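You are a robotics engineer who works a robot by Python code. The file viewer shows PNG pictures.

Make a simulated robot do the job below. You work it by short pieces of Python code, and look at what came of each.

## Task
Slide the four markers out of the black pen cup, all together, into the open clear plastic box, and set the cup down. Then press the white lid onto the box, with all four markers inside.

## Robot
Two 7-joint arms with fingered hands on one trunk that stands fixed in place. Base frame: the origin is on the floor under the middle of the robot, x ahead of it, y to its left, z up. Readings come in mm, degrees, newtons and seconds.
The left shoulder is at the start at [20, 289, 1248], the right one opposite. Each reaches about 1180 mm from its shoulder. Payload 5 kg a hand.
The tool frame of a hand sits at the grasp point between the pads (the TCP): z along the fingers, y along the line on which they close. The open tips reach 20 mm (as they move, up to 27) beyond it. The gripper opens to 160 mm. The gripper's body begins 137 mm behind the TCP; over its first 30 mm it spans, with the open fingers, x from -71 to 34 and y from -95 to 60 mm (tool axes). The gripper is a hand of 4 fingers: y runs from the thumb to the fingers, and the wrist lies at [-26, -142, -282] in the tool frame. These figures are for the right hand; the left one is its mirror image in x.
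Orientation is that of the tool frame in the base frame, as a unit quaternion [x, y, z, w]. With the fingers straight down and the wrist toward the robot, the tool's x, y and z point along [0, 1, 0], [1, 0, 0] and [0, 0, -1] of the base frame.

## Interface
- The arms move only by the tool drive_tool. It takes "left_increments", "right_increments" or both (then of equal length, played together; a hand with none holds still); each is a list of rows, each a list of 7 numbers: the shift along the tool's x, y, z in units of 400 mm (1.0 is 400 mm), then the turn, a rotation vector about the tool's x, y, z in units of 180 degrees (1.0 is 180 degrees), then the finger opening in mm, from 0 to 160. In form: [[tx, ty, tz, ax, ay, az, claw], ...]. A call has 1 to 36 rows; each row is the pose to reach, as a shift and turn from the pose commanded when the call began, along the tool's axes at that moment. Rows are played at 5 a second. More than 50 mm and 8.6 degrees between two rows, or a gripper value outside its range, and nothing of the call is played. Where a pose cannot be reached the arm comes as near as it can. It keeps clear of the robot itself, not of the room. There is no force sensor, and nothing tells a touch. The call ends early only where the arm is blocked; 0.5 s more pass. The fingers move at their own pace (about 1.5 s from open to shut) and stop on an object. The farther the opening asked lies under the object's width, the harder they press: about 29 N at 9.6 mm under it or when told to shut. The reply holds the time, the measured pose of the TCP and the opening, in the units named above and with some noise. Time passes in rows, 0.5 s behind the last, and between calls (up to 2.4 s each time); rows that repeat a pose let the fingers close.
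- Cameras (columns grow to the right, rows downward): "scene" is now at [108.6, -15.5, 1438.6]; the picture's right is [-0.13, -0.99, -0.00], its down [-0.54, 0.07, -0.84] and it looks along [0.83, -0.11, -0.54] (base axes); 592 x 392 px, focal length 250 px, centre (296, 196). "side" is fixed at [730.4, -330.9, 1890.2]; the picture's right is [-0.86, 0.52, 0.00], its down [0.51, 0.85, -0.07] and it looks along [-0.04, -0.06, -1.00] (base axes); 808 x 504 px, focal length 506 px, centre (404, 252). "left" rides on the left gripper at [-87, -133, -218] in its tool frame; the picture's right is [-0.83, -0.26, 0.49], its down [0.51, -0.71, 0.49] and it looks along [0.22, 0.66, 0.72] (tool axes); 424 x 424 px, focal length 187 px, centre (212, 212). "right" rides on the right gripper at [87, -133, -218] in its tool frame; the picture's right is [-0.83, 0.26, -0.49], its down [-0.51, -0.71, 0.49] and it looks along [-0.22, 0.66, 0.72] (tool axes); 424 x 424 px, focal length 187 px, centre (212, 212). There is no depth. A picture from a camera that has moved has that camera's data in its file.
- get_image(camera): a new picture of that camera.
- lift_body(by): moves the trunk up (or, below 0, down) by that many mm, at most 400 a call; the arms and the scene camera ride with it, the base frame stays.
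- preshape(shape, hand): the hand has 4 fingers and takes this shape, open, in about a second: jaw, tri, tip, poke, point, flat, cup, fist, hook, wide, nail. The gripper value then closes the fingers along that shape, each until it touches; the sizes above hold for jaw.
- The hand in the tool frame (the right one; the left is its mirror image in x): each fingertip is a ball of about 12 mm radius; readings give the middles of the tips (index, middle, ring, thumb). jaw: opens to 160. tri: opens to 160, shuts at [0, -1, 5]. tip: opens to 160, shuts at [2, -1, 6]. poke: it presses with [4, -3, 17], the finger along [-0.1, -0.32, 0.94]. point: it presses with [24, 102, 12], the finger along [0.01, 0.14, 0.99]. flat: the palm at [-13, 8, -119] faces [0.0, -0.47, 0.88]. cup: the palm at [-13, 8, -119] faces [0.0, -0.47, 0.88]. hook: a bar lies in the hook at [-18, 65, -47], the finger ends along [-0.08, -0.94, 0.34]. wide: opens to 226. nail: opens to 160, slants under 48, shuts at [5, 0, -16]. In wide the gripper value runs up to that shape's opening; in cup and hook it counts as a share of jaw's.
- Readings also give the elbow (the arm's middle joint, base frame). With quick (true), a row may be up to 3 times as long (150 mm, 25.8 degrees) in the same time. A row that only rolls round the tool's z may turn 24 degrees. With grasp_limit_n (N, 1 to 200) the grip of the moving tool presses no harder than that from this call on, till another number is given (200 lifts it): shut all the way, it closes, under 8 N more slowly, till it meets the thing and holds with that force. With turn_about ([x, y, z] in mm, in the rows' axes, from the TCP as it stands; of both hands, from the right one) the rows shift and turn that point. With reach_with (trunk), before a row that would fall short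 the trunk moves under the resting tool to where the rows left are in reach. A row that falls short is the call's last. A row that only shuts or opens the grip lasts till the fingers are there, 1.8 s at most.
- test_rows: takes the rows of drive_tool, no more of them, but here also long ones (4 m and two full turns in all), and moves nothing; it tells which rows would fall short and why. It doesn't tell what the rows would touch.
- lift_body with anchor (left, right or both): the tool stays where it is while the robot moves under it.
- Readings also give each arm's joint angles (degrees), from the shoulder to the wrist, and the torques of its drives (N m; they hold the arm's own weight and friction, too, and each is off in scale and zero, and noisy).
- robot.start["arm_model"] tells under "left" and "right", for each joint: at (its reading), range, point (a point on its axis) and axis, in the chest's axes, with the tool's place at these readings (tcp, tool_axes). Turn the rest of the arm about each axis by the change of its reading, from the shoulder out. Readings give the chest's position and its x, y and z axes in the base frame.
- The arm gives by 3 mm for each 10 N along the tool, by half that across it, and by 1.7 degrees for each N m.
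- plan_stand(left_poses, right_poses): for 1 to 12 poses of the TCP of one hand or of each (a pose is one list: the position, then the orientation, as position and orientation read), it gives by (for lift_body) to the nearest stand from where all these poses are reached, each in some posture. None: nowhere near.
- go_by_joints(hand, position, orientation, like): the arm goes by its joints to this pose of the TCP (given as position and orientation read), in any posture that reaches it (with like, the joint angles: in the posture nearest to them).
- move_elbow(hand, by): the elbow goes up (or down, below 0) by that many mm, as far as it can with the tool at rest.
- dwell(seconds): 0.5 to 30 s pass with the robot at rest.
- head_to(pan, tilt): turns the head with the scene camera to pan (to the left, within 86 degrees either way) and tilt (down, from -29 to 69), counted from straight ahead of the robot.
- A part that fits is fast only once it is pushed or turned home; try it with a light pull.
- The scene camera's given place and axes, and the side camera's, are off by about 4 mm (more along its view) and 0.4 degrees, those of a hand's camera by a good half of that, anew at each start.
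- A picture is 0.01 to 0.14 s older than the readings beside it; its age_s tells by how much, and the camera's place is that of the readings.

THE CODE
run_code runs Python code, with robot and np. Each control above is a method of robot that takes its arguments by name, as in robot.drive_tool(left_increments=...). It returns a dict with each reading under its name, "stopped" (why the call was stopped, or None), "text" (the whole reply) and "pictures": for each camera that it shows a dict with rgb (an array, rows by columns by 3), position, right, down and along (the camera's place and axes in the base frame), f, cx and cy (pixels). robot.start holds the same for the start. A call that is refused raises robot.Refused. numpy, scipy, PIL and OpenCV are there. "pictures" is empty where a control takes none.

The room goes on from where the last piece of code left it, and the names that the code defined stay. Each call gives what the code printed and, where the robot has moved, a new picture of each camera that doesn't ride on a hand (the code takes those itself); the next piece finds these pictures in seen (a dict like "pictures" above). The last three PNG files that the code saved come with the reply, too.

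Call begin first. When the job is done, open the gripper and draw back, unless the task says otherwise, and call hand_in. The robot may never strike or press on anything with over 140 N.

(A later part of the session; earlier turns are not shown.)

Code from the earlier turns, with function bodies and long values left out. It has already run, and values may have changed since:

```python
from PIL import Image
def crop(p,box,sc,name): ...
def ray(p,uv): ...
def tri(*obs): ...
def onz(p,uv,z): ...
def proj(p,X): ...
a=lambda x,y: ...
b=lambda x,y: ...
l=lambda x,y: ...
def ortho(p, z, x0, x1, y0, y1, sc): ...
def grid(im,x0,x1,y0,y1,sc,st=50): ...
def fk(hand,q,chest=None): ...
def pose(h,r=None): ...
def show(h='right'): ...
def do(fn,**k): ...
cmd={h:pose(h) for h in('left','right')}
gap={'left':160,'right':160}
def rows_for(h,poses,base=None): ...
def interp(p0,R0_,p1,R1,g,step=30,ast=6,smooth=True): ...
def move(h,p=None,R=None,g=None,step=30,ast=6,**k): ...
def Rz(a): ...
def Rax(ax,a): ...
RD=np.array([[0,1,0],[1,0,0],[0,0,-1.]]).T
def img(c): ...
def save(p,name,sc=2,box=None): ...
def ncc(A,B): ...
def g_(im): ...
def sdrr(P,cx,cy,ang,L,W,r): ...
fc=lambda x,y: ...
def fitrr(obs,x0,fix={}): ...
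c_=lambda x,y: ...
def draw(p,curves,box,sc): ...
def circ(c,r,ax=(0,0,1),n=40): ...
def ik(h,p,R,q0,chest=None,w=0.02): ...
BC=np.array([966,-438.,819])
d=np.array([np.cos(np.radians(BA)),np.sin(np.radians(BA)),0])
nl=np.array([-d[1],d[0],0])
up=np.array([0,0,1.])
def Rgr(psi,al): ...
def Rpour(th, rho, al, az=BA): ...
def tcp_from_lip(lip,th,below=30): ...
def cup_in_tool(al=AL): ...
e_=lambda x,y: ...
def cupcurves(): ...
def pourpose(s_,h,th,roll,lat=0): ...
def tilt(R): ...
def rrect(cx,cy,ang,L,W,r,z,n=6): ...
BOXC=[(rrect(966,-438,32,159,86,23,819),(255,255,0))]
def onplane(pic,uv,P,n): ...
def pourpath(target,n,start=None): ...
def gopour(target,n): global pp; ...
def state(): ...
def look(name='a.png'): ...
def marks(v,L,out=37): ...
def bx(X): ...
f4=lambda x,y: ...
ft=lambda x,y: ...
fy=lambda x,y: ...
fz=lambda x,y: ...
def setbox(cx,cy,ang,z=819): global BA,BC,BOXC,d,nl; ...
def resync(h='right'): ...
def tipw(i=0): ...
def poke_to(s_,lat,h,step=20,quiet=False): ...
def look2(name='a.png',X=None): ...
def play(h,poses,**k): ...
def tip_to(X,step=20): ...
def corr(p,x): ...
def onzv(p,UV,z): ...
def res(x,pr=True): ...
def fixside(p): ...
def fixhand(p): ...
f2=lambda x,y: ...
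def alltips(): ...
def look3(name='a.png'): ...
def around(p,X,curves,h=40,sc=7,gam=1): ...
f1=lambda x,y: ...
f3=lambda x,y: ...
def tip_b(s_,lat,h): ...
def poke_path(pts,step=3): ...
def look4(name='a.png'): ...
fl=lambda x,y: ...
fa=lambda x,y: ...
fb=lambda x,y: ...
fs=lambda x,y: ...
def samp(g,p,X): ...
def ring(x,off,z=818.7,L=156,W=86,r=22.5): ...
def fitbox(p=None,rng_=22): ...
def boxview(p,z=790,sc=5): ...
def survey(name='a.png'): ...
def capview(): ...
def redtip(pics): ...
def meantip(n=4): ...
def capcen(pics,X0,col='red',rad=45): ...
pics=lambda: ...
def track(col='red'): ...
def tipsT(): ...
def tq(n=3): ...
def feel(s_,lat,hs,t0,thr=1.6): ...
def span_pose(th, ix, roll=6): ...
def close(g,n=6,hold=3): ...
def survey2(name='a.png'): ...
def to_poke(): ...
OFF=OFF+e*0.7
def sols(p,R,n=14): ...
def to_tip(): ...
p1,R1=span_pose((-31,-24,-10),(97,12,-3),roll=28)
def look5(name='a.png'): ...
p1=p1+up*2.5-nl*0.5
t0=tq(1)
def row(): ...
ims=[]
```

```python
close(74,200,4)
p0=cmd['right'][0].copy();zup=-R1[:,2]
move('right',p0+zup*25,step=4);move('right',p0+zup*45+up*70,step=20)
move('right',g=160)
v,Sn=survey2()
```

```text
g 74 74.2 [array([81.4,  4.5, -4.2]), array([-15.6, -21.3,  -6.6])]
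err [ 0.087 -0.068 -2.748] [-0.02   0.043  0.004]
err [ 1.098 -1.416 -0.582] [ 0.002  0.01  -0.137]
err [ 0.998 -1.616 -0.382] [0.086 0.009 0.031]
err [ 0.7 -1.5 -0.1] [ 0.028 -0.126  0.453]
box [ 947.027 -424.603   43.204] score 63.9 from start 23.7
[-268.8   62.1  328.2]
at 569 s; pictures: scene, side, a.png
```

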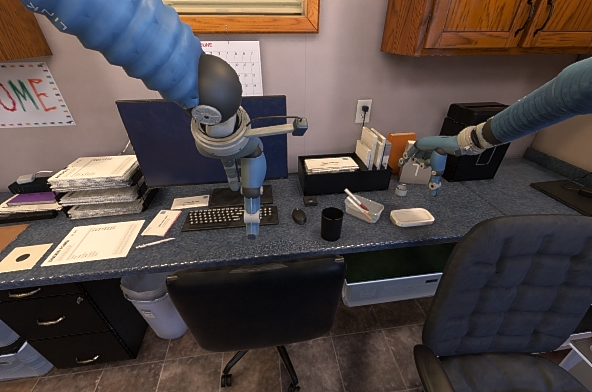

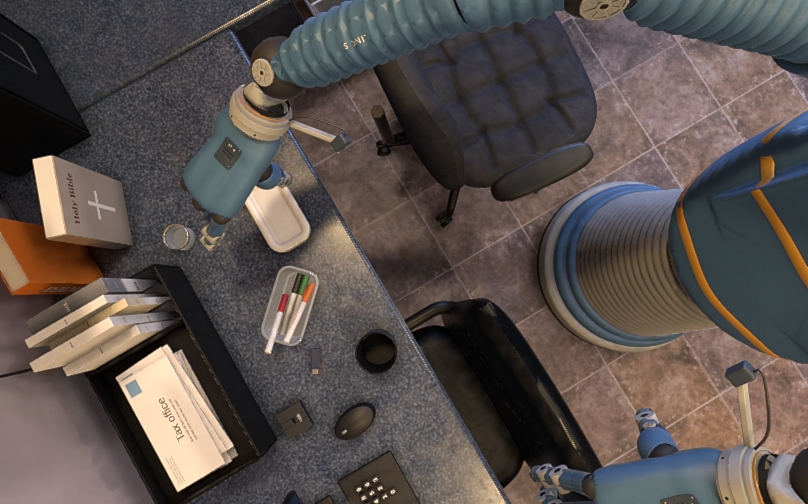

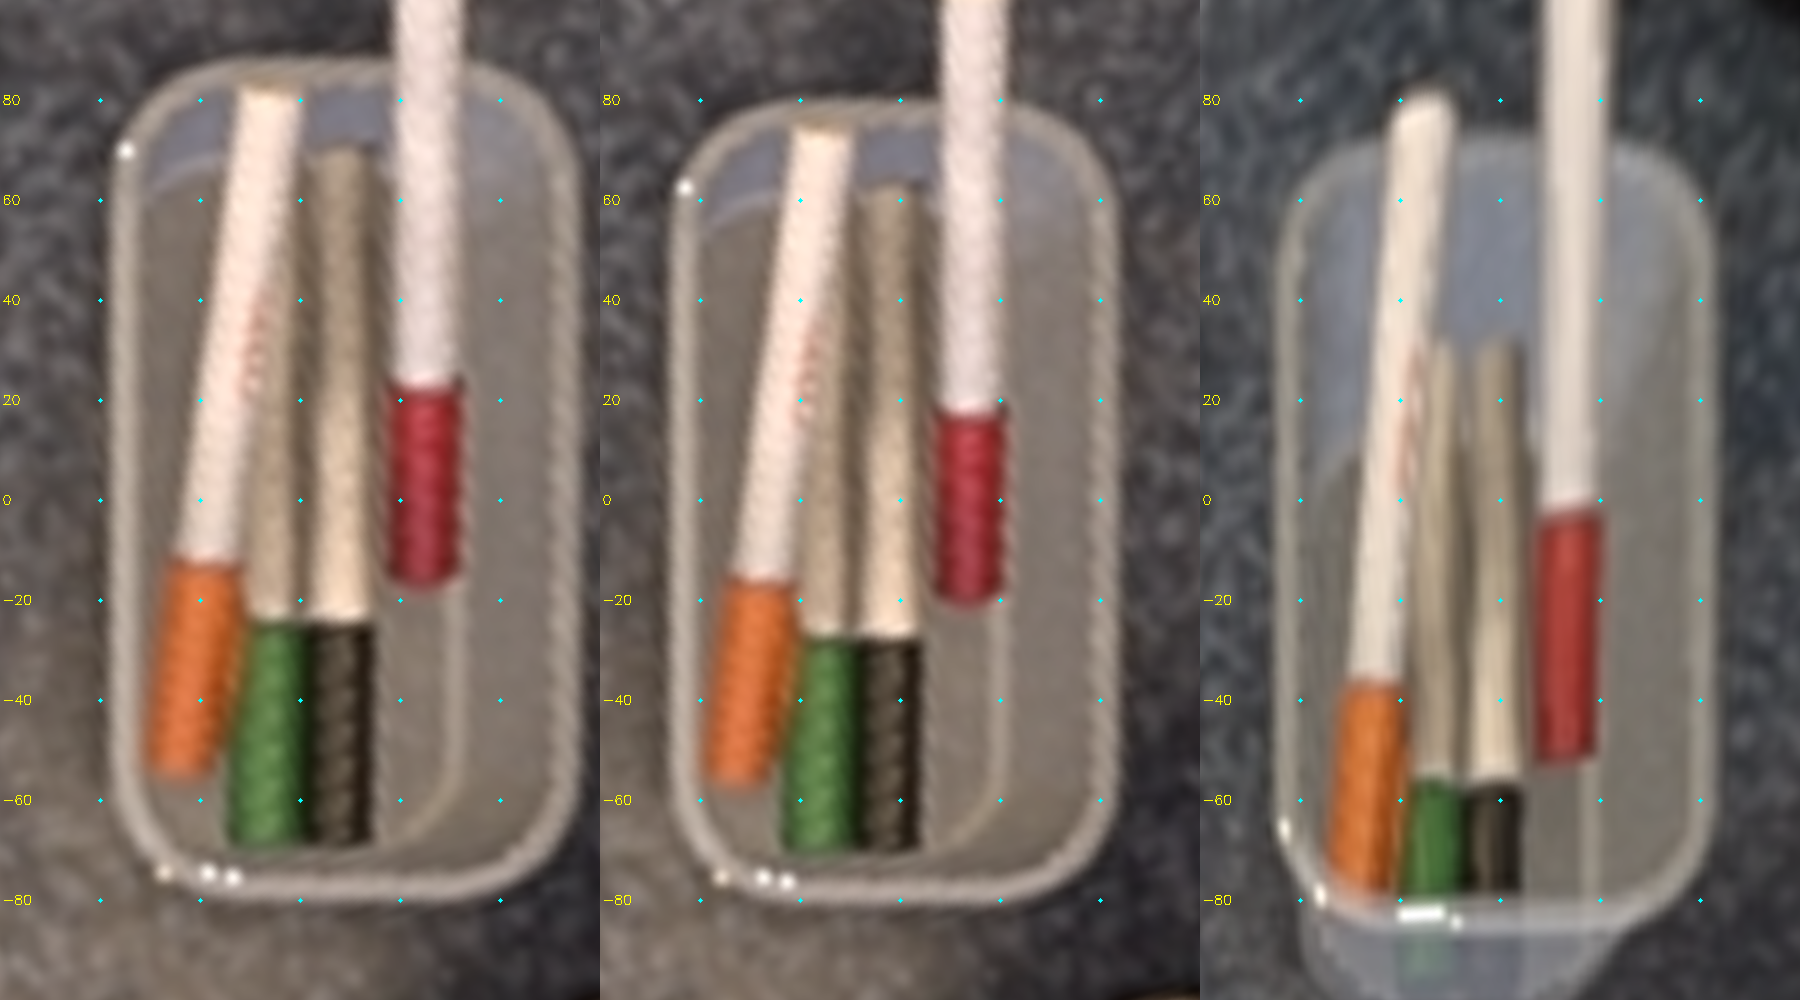

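```python
move('right',[900,-520,1000])
print(to_poke());gap['right']=160
Rp=Rz(15)@Rax([0,-1,0],12)@RD
poke_to(76,-7.5,110)
poke_to(76,-7.5,58,step=10)
m,sd=meantip(1);e=m-tip_b(76,-7.5,58);assert np.linalg.norm(e)<5,e;OFF=OFF+e*0.7;print(OFF)
def cyl(a,b,r=6.4):
    u=(b-a)/np.linalg.norm(b-a);e1=np.cross(u,up);e1/=np.linalg.norm(e1);e2=np.cross(e1,u);t=np.linspace(0,2*np.pi,16)[:,None]
    return np.vstack([c+r*(np.cos(t)*e1+np.sin(t)*e2) for c in (a,a+45*u,b)])
M=[(cyl(tip_b(-13.7,-24.5,-49.5),tip_b(98.8,-11.5,31.3)),(0,255,255))]
X0=tip_b(4.6,-22.5,-36.4)
o=capcen(pics(),X0);DU=[uv-proj(p_,X0) for p_,uv in o];print(DU)
vv=fixhand(img('right'))
Image.fromarray(np.hstack([around(vv,tip_b(50,-10,0),M+BOXC+[(alltips()[:1],(255,0,255))],60,6,.8),around(v,tip_b(50,-10,0),M+BOXC,45,8,.8)])).save('a.png')
Image.fromarray(around(Sn,tip_b(50,-10,0),M+BOXC,40,10,.8)).save('b.png')
```

```text
err [ 0.1 -0.5 -1.4] [-0.178 -0.225  0.176]
[[  4.3   0.7   5. ]
 [-16.1  -6.  -73.5]
 [-45.4 -11.7 -86.3]
 [ 11.1  -5.7 -63.7]]
err [0.275 0.213 0.614] [-0.003  0.041  0.524]
tip [ 76.2  -7.6 111.9] tq [62.15, -2.78, -0.11, -23.36, 1.6, -0.79, 0.3]
err [-0.325 -1.287 -0.986] [-0.003  0.041  0.524]
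tip [74.7 -8.3 58.3] tq [63.06, -1.5, 1.4, -21.81, 1.65, -0.63, 0.25]
[-0.604 -2.009 -0.468]
[array([1.297, 1.901]), array([0.595, 0.136]), array([-0.724, -2.31 ])]
at 584 s; pictures: scene, side, a.png, b.png
```

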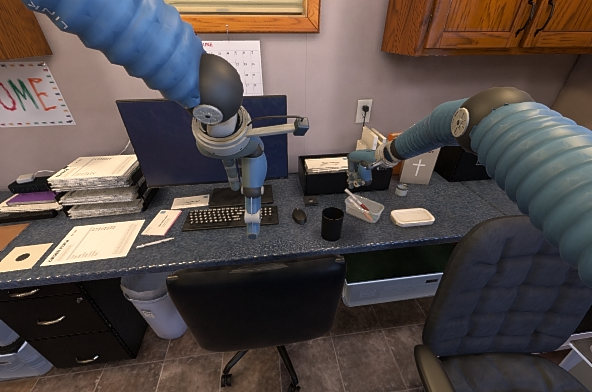

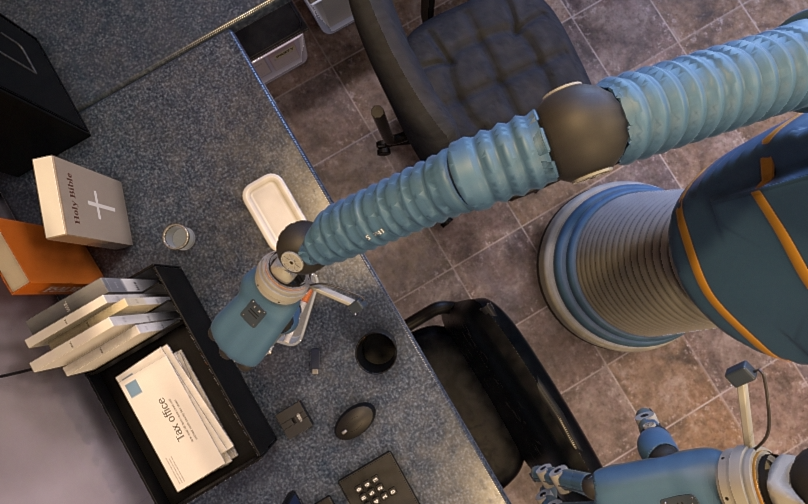

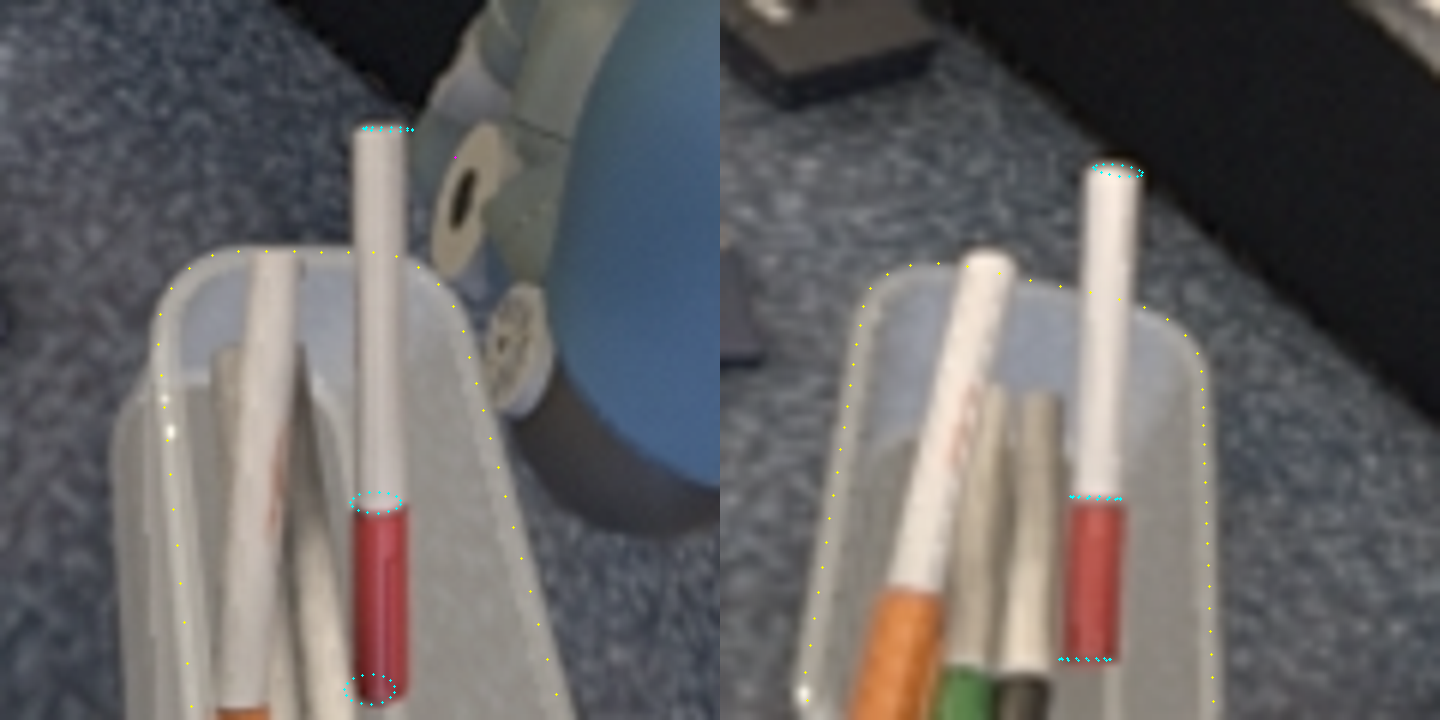

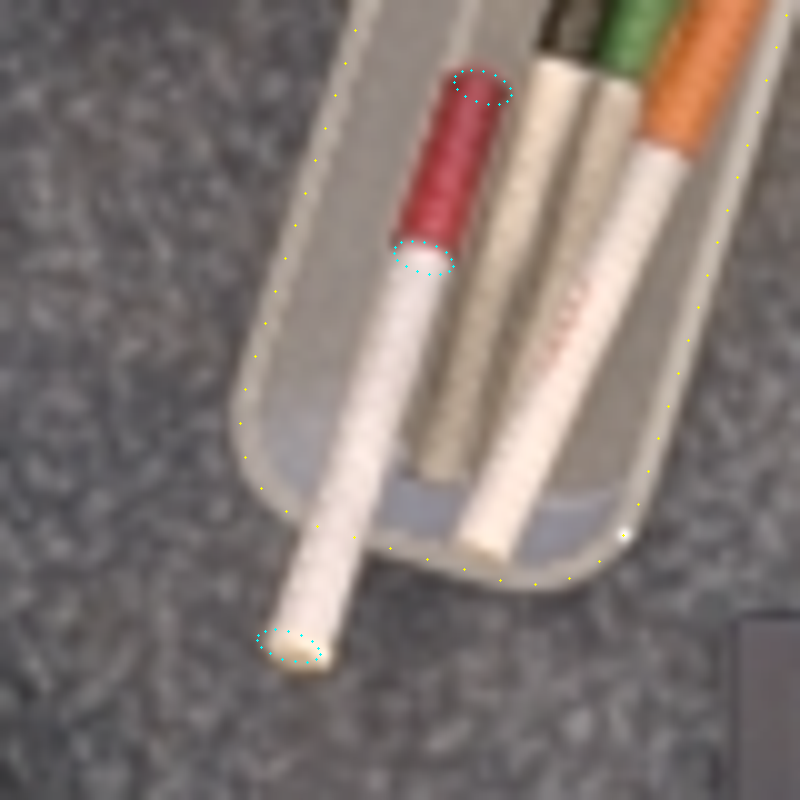

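```python
def lever(path,stop,col='red'):
    global X0
    for q in path:
        poke_path([q],3);t=track(col);print('   ',q,'cap',t[0],t[1])
        if stop(t[0]): break
lever([(73,-6,46),(73.5,-6,43),(74,-6,41),(75,-6,39),(76,-6,37.5),(77,-6,36),(78.5,-6,34.5),(80,-6,33.3)],lambda c:c[2]>-25 or c[1]>-14 or c[0]<-8)
v=look4('a.png')
```

```text
tip [72.7 -5.7 45.9] tq [61.9, -1.39, 1.62, -23.09, 1.71, -0.47, 0.33]
    (73, -6, 46) cap [  4.5 -22.8 -36.8] [ 0.   0.   0.   0.  -0.1 -0.1]
tip [74.5 -7.5 44.7] tq [63.21, -1.39, 1.87, -22.37, 1.82, -0.48, 0.3]
    (73.5, -6, 43) cap [  5.9 -24.9 -38.6] [ 0.1  0.2 -0.2  0.1 -0.3 -0.1]
tip [74.8 -5.8 40.5] tq [63.35, -1.29, 1.6, -22.28, 1.63, -0.55, 0.21]
    (74, -6, 41) cap [  5.9 -22.3 -36.5] [ 0.2  0.4 -0.4  0.2 -0.6 -0.3]
tip [75.9 -6.9 39.2] tq [62.81, -1.87, 1.93, -22.2, 1.55, -0.64, 0.24]
    (75, -6, 39) cap [  1.6 -25.7 -36.7] [ 0.2  0.3 -0.3  0.1 -0.4 -0.2]
tip [76.8 -7.2 37.1] tq [61.93, -2.08, 1.93, -22.27, 1.67, -0.65, 0.26]
    (76, -6, 37.5) cap [ -0.2 -24.2 -32. ] [ 0.2  0.3 -0.4  0.1 -0.3 -0.2]
tip [80.5 -7.  35.2] tq [63.14, -1.68, 0.87, -22.09, 1.6, -0.55, 0.38]
    (77, -6, 36) cap [ -2.9 -21.2 -22.4] [ 0.2  0.1  0.1  0.2 -0.6 -0.2]
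at 589 s; pictures: scene, side, a.png
```

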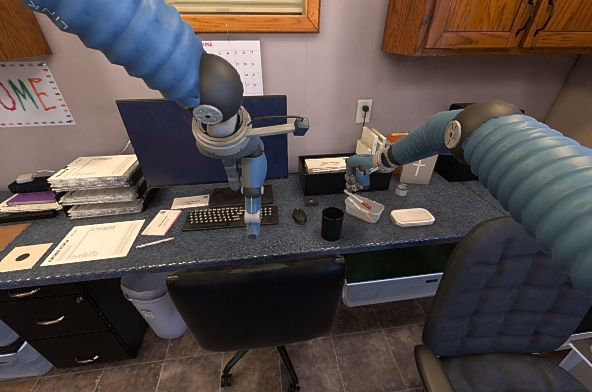

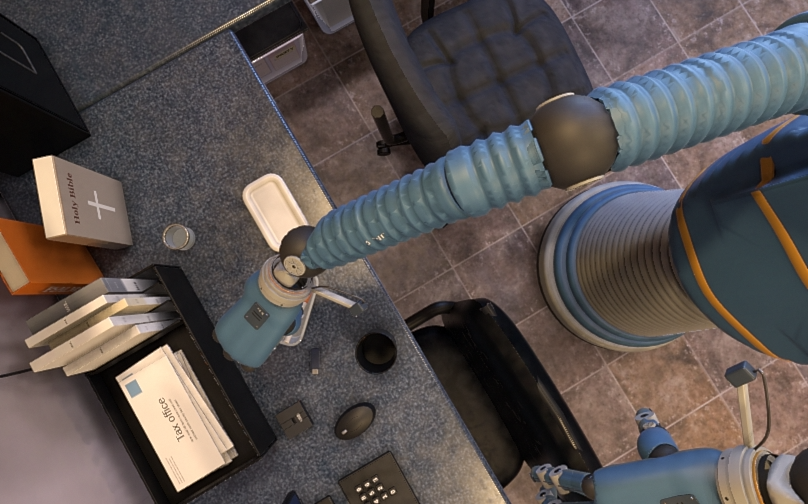

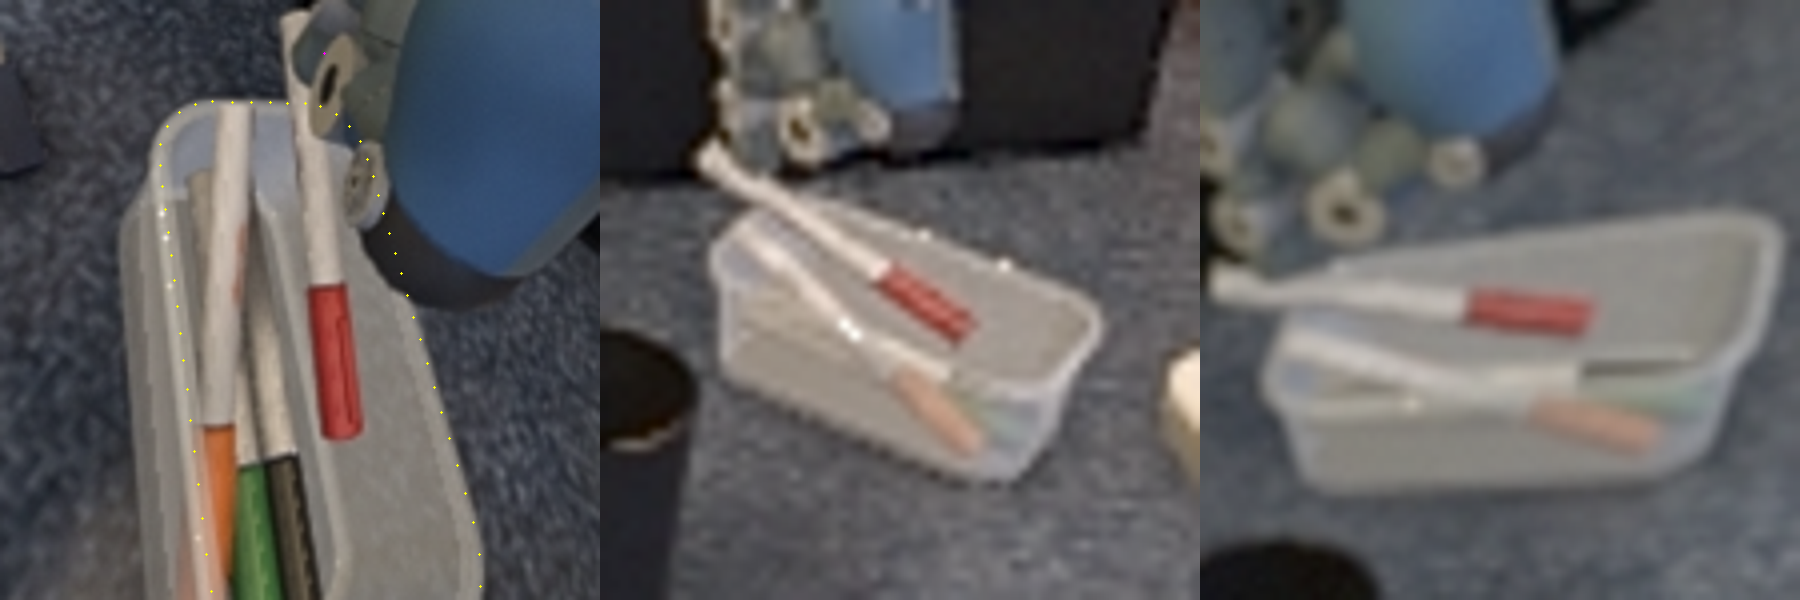

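```python
X0=tip_b(-3,-18,-24)
lever([(78,-8,35.3),(78.5,-10,35),(79,-12,34.7),(79,-14,34.5)],lambda c:c[1]>-6 or c[1]<-27 or c[2]<-30)
v=look4('a.png')
```

```text
tip [78.7 -9.2 34.8] tq [62.88, -1.9, 1.34, -22.43, 1.72, -0.7, 0.29]
    (78, -8, 35.3) cap [ -3.3 -16.1 -22.1] [ 0.3  0.4 -0.6  0.2 -0.7 -0.3]
tip [ 78.4 -11.2  34.6] tq [62.23, -2.57, 1.36, -22.67, 1.6, -0.61, 0.24]
    (78.5, -10, 35) cap [ -4.4 -11.  -20.9] [ 0.3  0.4 -0.5  0.2 -0.6 -0.3]
tip [ 78.5 -13.1  34.7] tq [63.39, -1.93, 0.92, -22.18, 1.72, -0.72, 0.18]
    (79, -12, 34.7) cap [ -4.2  -4.5 -20.8] [ 0.2  0.2 -0.3  0.1 -0.5 -0.2]
at 591 s; pictures: scene, side, a.png
```

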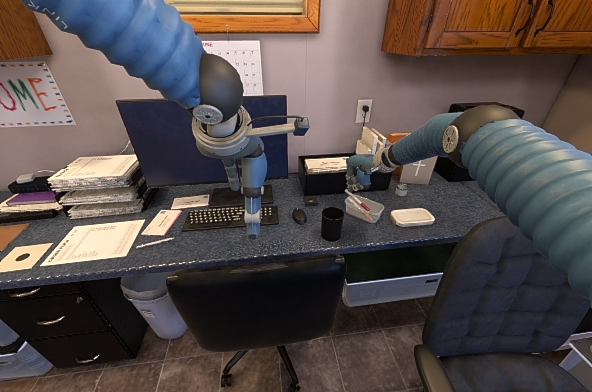

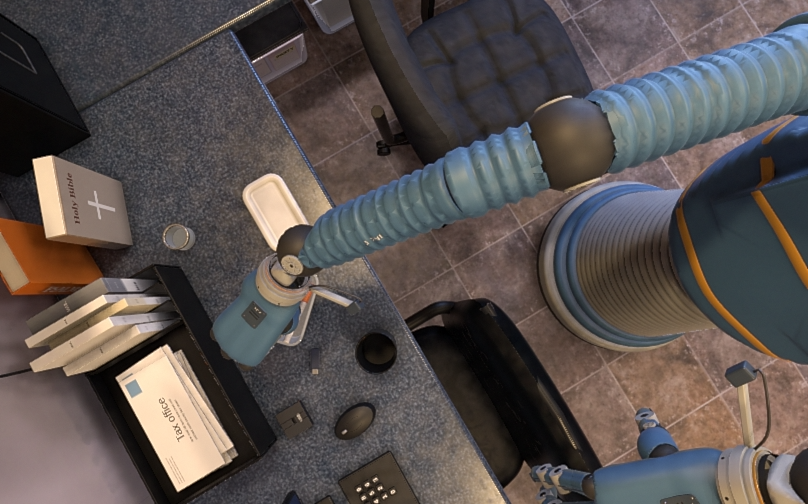

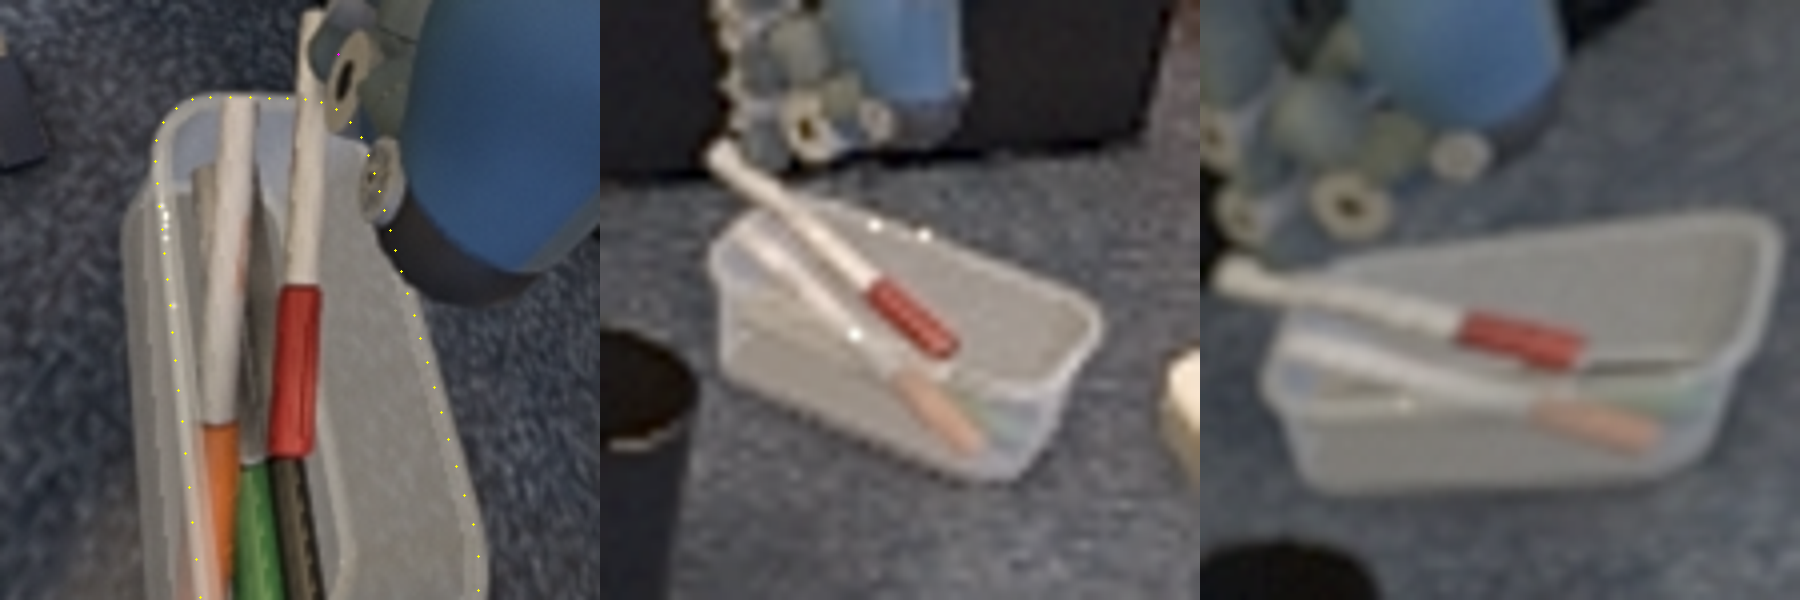

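```python
X0=tip_b(-8,-4,-22)
lever([(77,-12,33.8),(75,-12,33),(73,-12,32.2),(71,-12,31.4)],lambda c:abs(c[1]+4)>5 or c[2]<-27 or c[2]>-10)
v=look4('a.png')
```

```text
tip [ 77.2 -12.   34.2] tq [63.4, -1.39, 0.82, -22.16, 1.7, -0.72, 0.25]
    (77, -12, 33.8) cap [ -4.   -3.6 -19.1] [ 0.3  0.4 -0.5  0.2 -0.7 -0.3]
tip [ 75.  -12.3  33.6] tq [62.77, -1.77, 1.2, -23.13, 1.56, -0.47, 0.26]
    (75, -12, 33) cap [ -3.8  -4.2 -17.1] [ 0.2  0.4 -0.6  0.1 -0.7 -0.3]
tip [ 73.3 -12.1  32.4] tq [61.89, -1.83, 1.04, -22.29, 1.57, -0.72, 0.24]
    (73, -12, 32.2) cap [ -4.4   0.8 -16.6] [ 0.2  0.3 -0.4  0.1 -0.7 -0.2]
tip [ 69.8 -13.   31.5] tq [62.51, -1.82, 2.21, -21.81, 1.51, -0.42, 0.37]
    (71, -12, 31.4) cap [ -6.4  -9.5 -10.8] [ 0.2  0.2 -0.3  0.1 -0.5 -0.2]
at 595 s; pictures: scene, side, a.png
```

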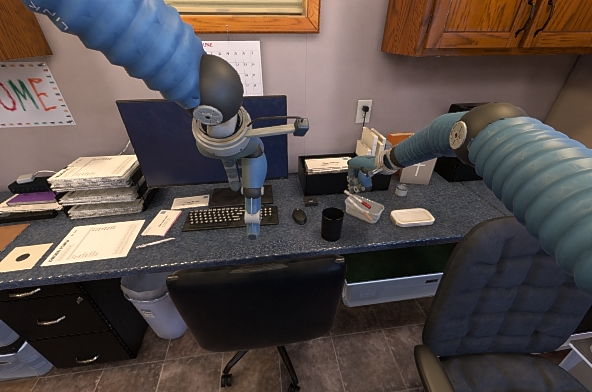

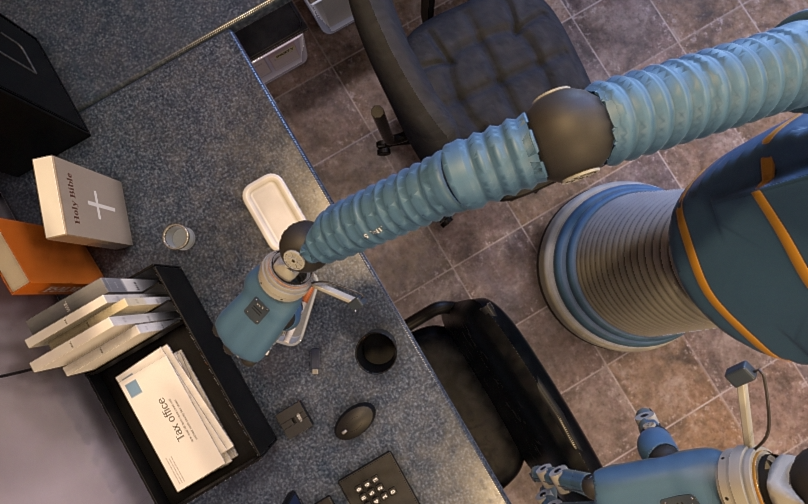

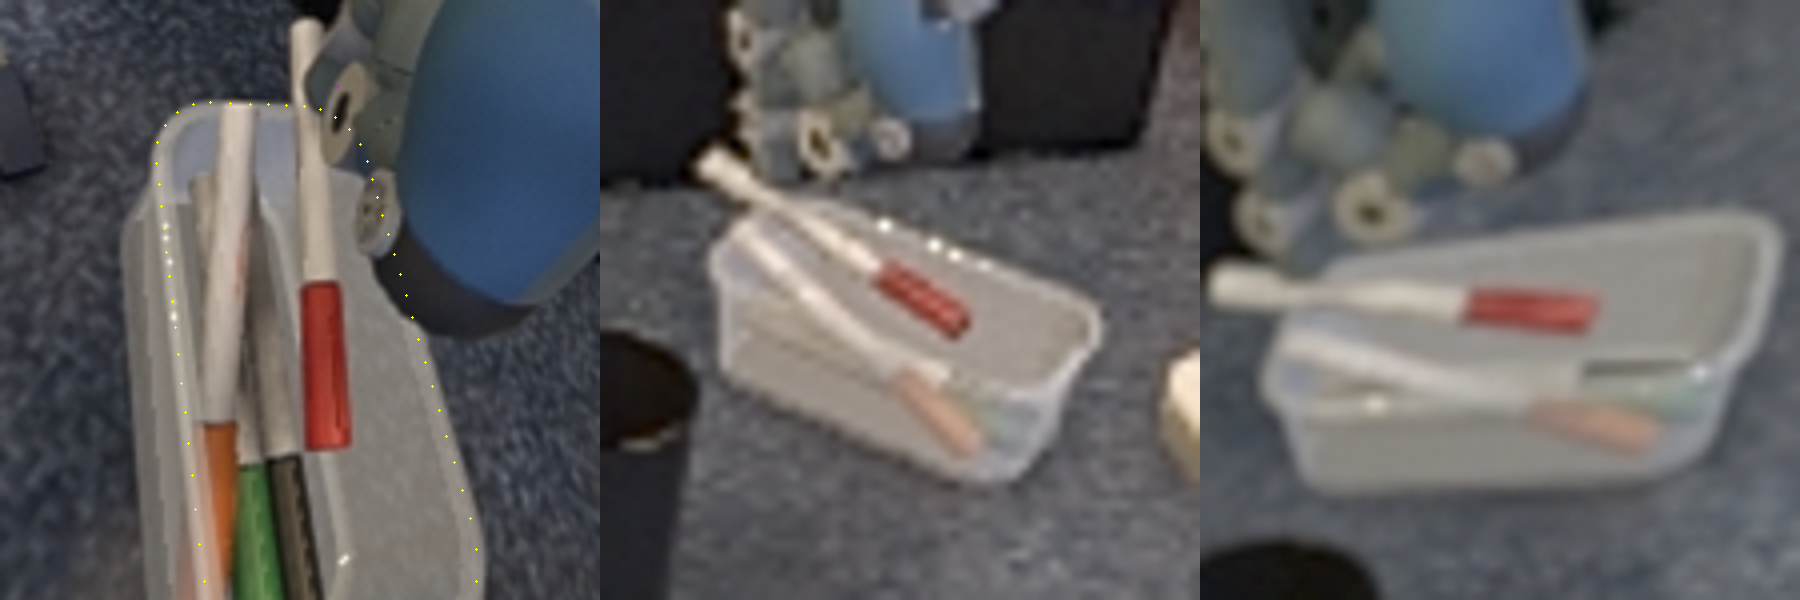

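```python
lever([(73.5,-12,32.4),(76,-12,33.4),(78,-12,34.3)],lambda c:abs(c[1]+4)>9 or c[2]<-25)
v=look4('a.png')
```

```text
tip [ 73.9 -13.8  31.2] tq [62.22, -2.21, 1.77, -22.55, 1.63, -0.75, 0.25]
    (73.5, -12, 32.4) cap [ -5.2  -4.4 -10.3] [ 0.3  0.4 -0.6  0.2 -0.8 -0.4]
tip [ 77.5 -12.7  34.9] tq [61.9, -2.13, 1.34, -22.74, 1.59, -0.65, 0.27]
    (76, -12, 33.4) cap [ -5.1  -5.1 -15.4] [ 0.2  0.3 -0.4  0.2 -0.6 -0.3]
tip [ 78.7 -13.4  34.6] tq [63.66, -1.76, 1.85, -22.22, 1.72, -0.76, 0.24]
    (78, -12, 34.3) cap [ -4.6  -5.6 -17.9] [ 0.2  0.3 -0.4  0.2 -0.6 -0.3]
at 598 s; pictures: scene, side, a.png
```

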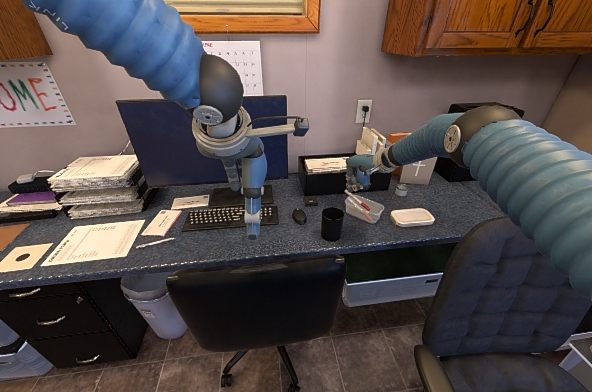

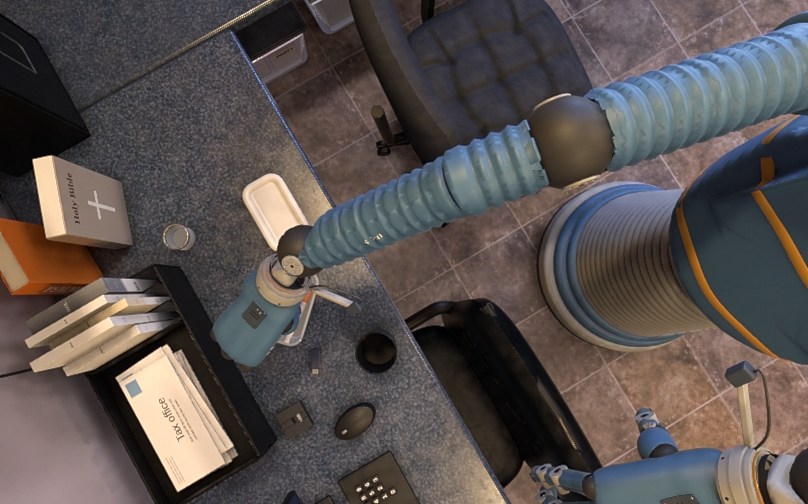

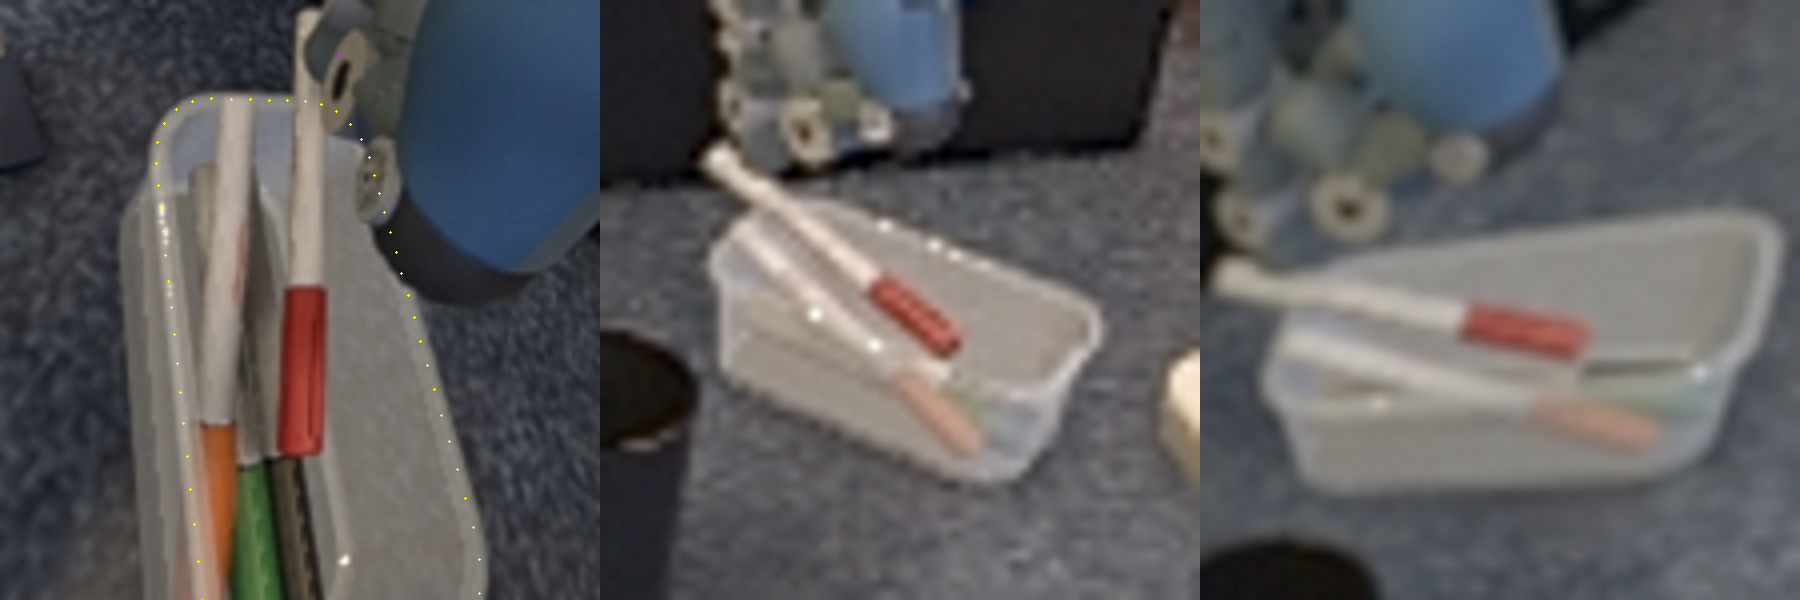

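```python
lever([(78,-12.8,35.3),(77.6,-12.8,36.3),(77.2,-12.8,37.3),(77,-12.8,38.5),(76.5,-12.8,40),(76,-12.8,43)],lambda c:c[1]<-9 or c[1]>3)
v=look4('a.png')
```

```text
tip [ 79.  -14.1  33.8] tq [63.93, -1.81, 1.46, -21.98, 1.78, -0.91, 0.13]
    (78, -12.8, 35.3) cap [ -3.9   0.3 -17.5] [ 0.2  0.3 -0.4  0.1 -0.6 -0.2]
tip [ 78.6 -12.5  37. ] tq [62.41, -2.4, 0.79, -22.72, 1.62, -0.66, 0.33]
    (77.6, -12.8, 36.3) cap [ -4.    1.7 -20.7] [ 0.1  0.1 -0.1 -0.1 -0.3  0. ]
tip [ 78.6 -12.4  36.9] tq [62.55, -1.07, 1.44, -23.14, 1.53, -0.77, 0.31]
    (77.2, -12.8, 37.3) cap [ -2.6   2.9 -21.3] [ 0.   0.   0.1 -0.1 -0.2  0.1]
tip [ 78.6 -12.7  38.5] tq [63.01, -2.29, 0.69, -22.82, 1.56, -0.65, 0.27]
    (77, -12.8, 38.5) cap [ -2.8   3.5 -20.7] [ 0.   0.   0.  -0.1 -0.3  0. ]
at 601 s; pictures: scene, side, a.png
```

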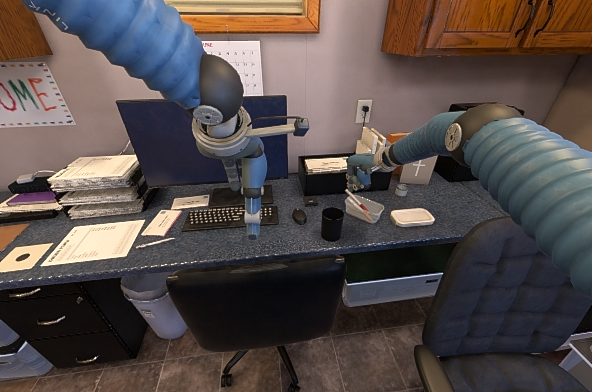

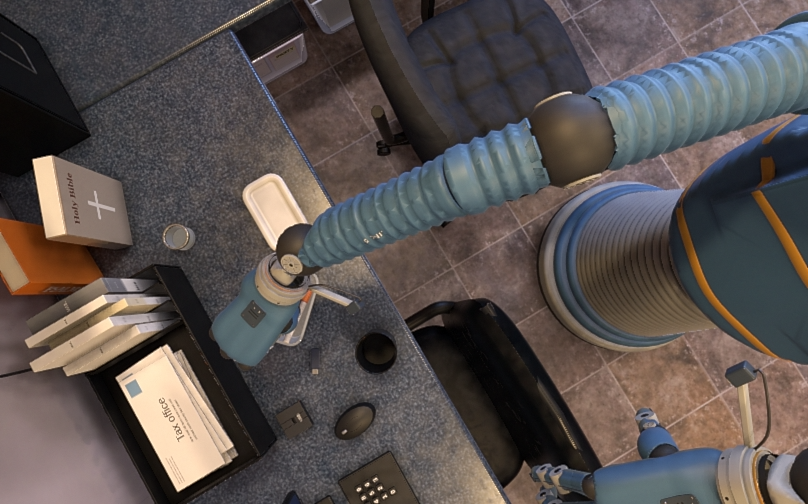

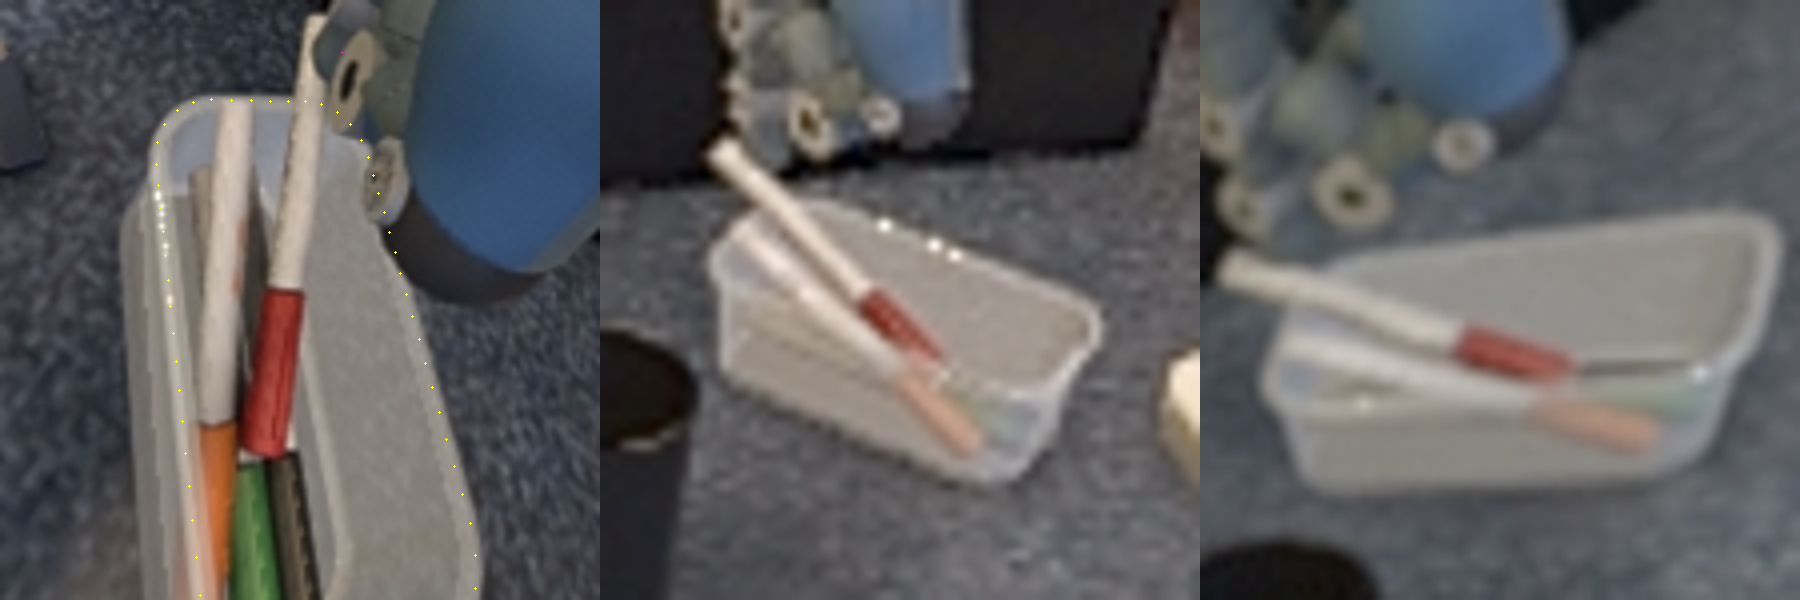

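```python
lat=-12.3
def step(q):
    poke_path([q],3);c=track()[0];print('   ',np.round(q,1),'cap',c);return c
c=step((78,lat,35.5));c=step((78.3,lat,34.8))
for k in range(6):
    err=c[1]+3.5
    if abs(err)<1.8 and c[2]>-21.5: break
    lat+=np.clip(err/4,-1.2,1.2);c=step((78.3,lat,34.8))
v=look4('a.png')
```

```text
tip [ 78.4 -13.7  35.9] tq [63.06, -1.39, 2.05, -22.68, 1.72, -0.83, 0.35]
    [ 78.  -12.3  35.5] cap [ -3.5   3.1 -20.4]
tip [ 79.2 -12.6  34.1] tq [63.19, -0.89, 1.65, -22.32, 1.64, -0.73, 0.24]
    [ 78.3 -12.3  34.8] cap [ -4.7  -2.7 -18.5]
at 602 s; pictures: scene, side, a.png
```

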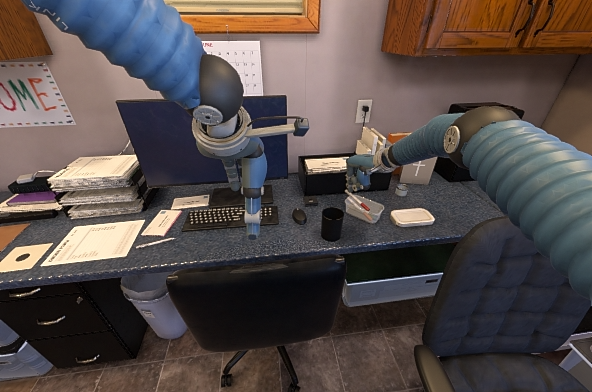

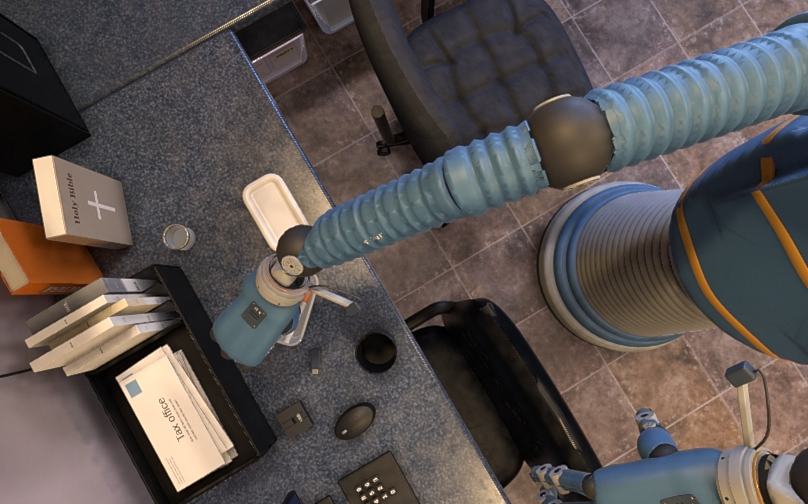

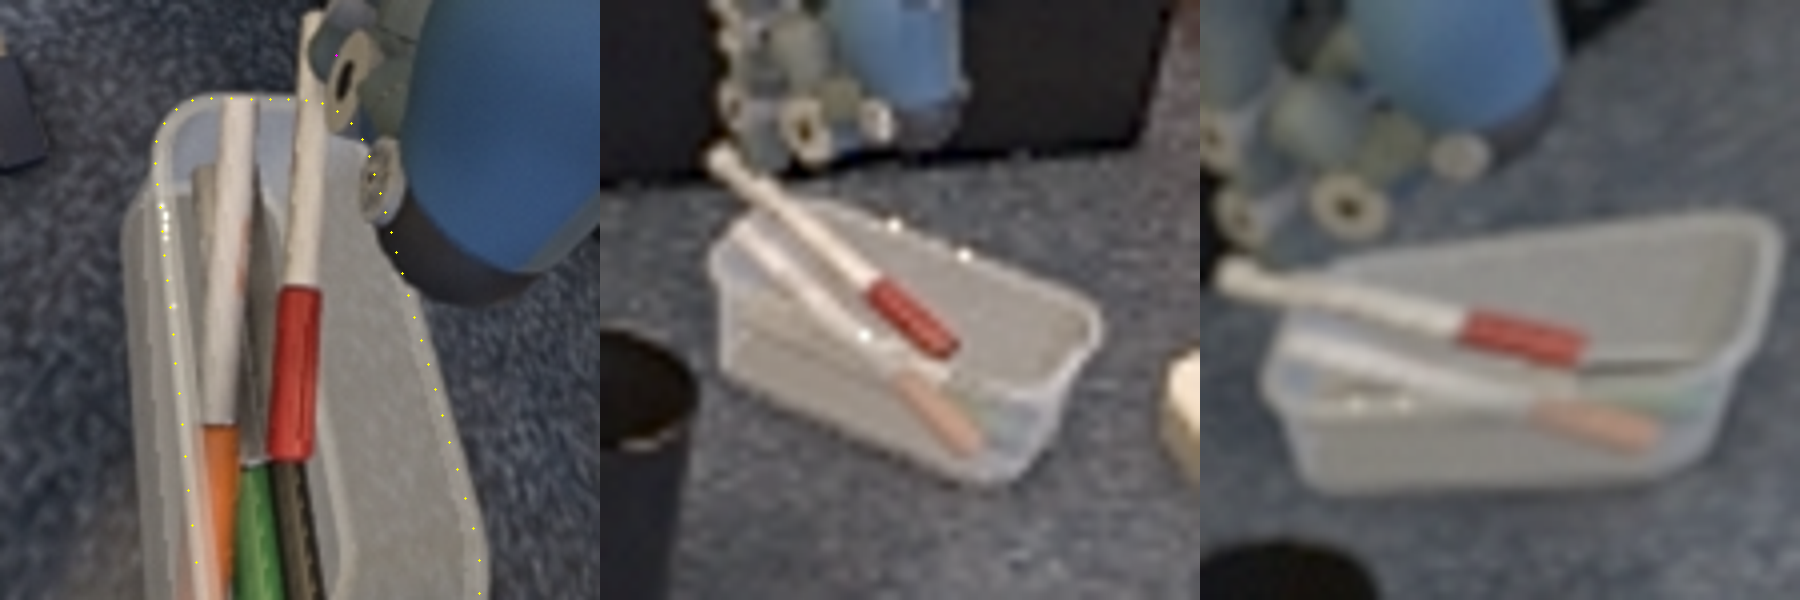

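```python
c=step((78,-11.6,36.2));c=step((77.8,-11.4,37.5))
if -8<c[1]<1.5: c=step((77,-11.4,42))
v=look4('a.png')
```

```text
tip [ 79.2 -11.8  36.1] tq [62.19, -2.0, 1.02, -22.23, 1.5, -0.56, 0.27]
    [ 78.  -11.6  36.2] cap [ -2.9  -0.1 -22. ]
tip [ 78.7 -11.2  37.9] tq [63.07, -1.65, 1.71, -22.75, 1.63, -0.86, 0.33]
    [ 77.8 -11.4  37.5] cap [ -3.6  -2.3 -23.1]
tip [ 77.4 -11.3  41.3] tq [62.66, -1.98, 0.88, -23.06, 1.44, -0.65, 0.35]
    [ 77.  -11.4  42. ] cap [ -3.4  -3.4 -24.1]
at 605 s; pictures: scene, side, a.png
```

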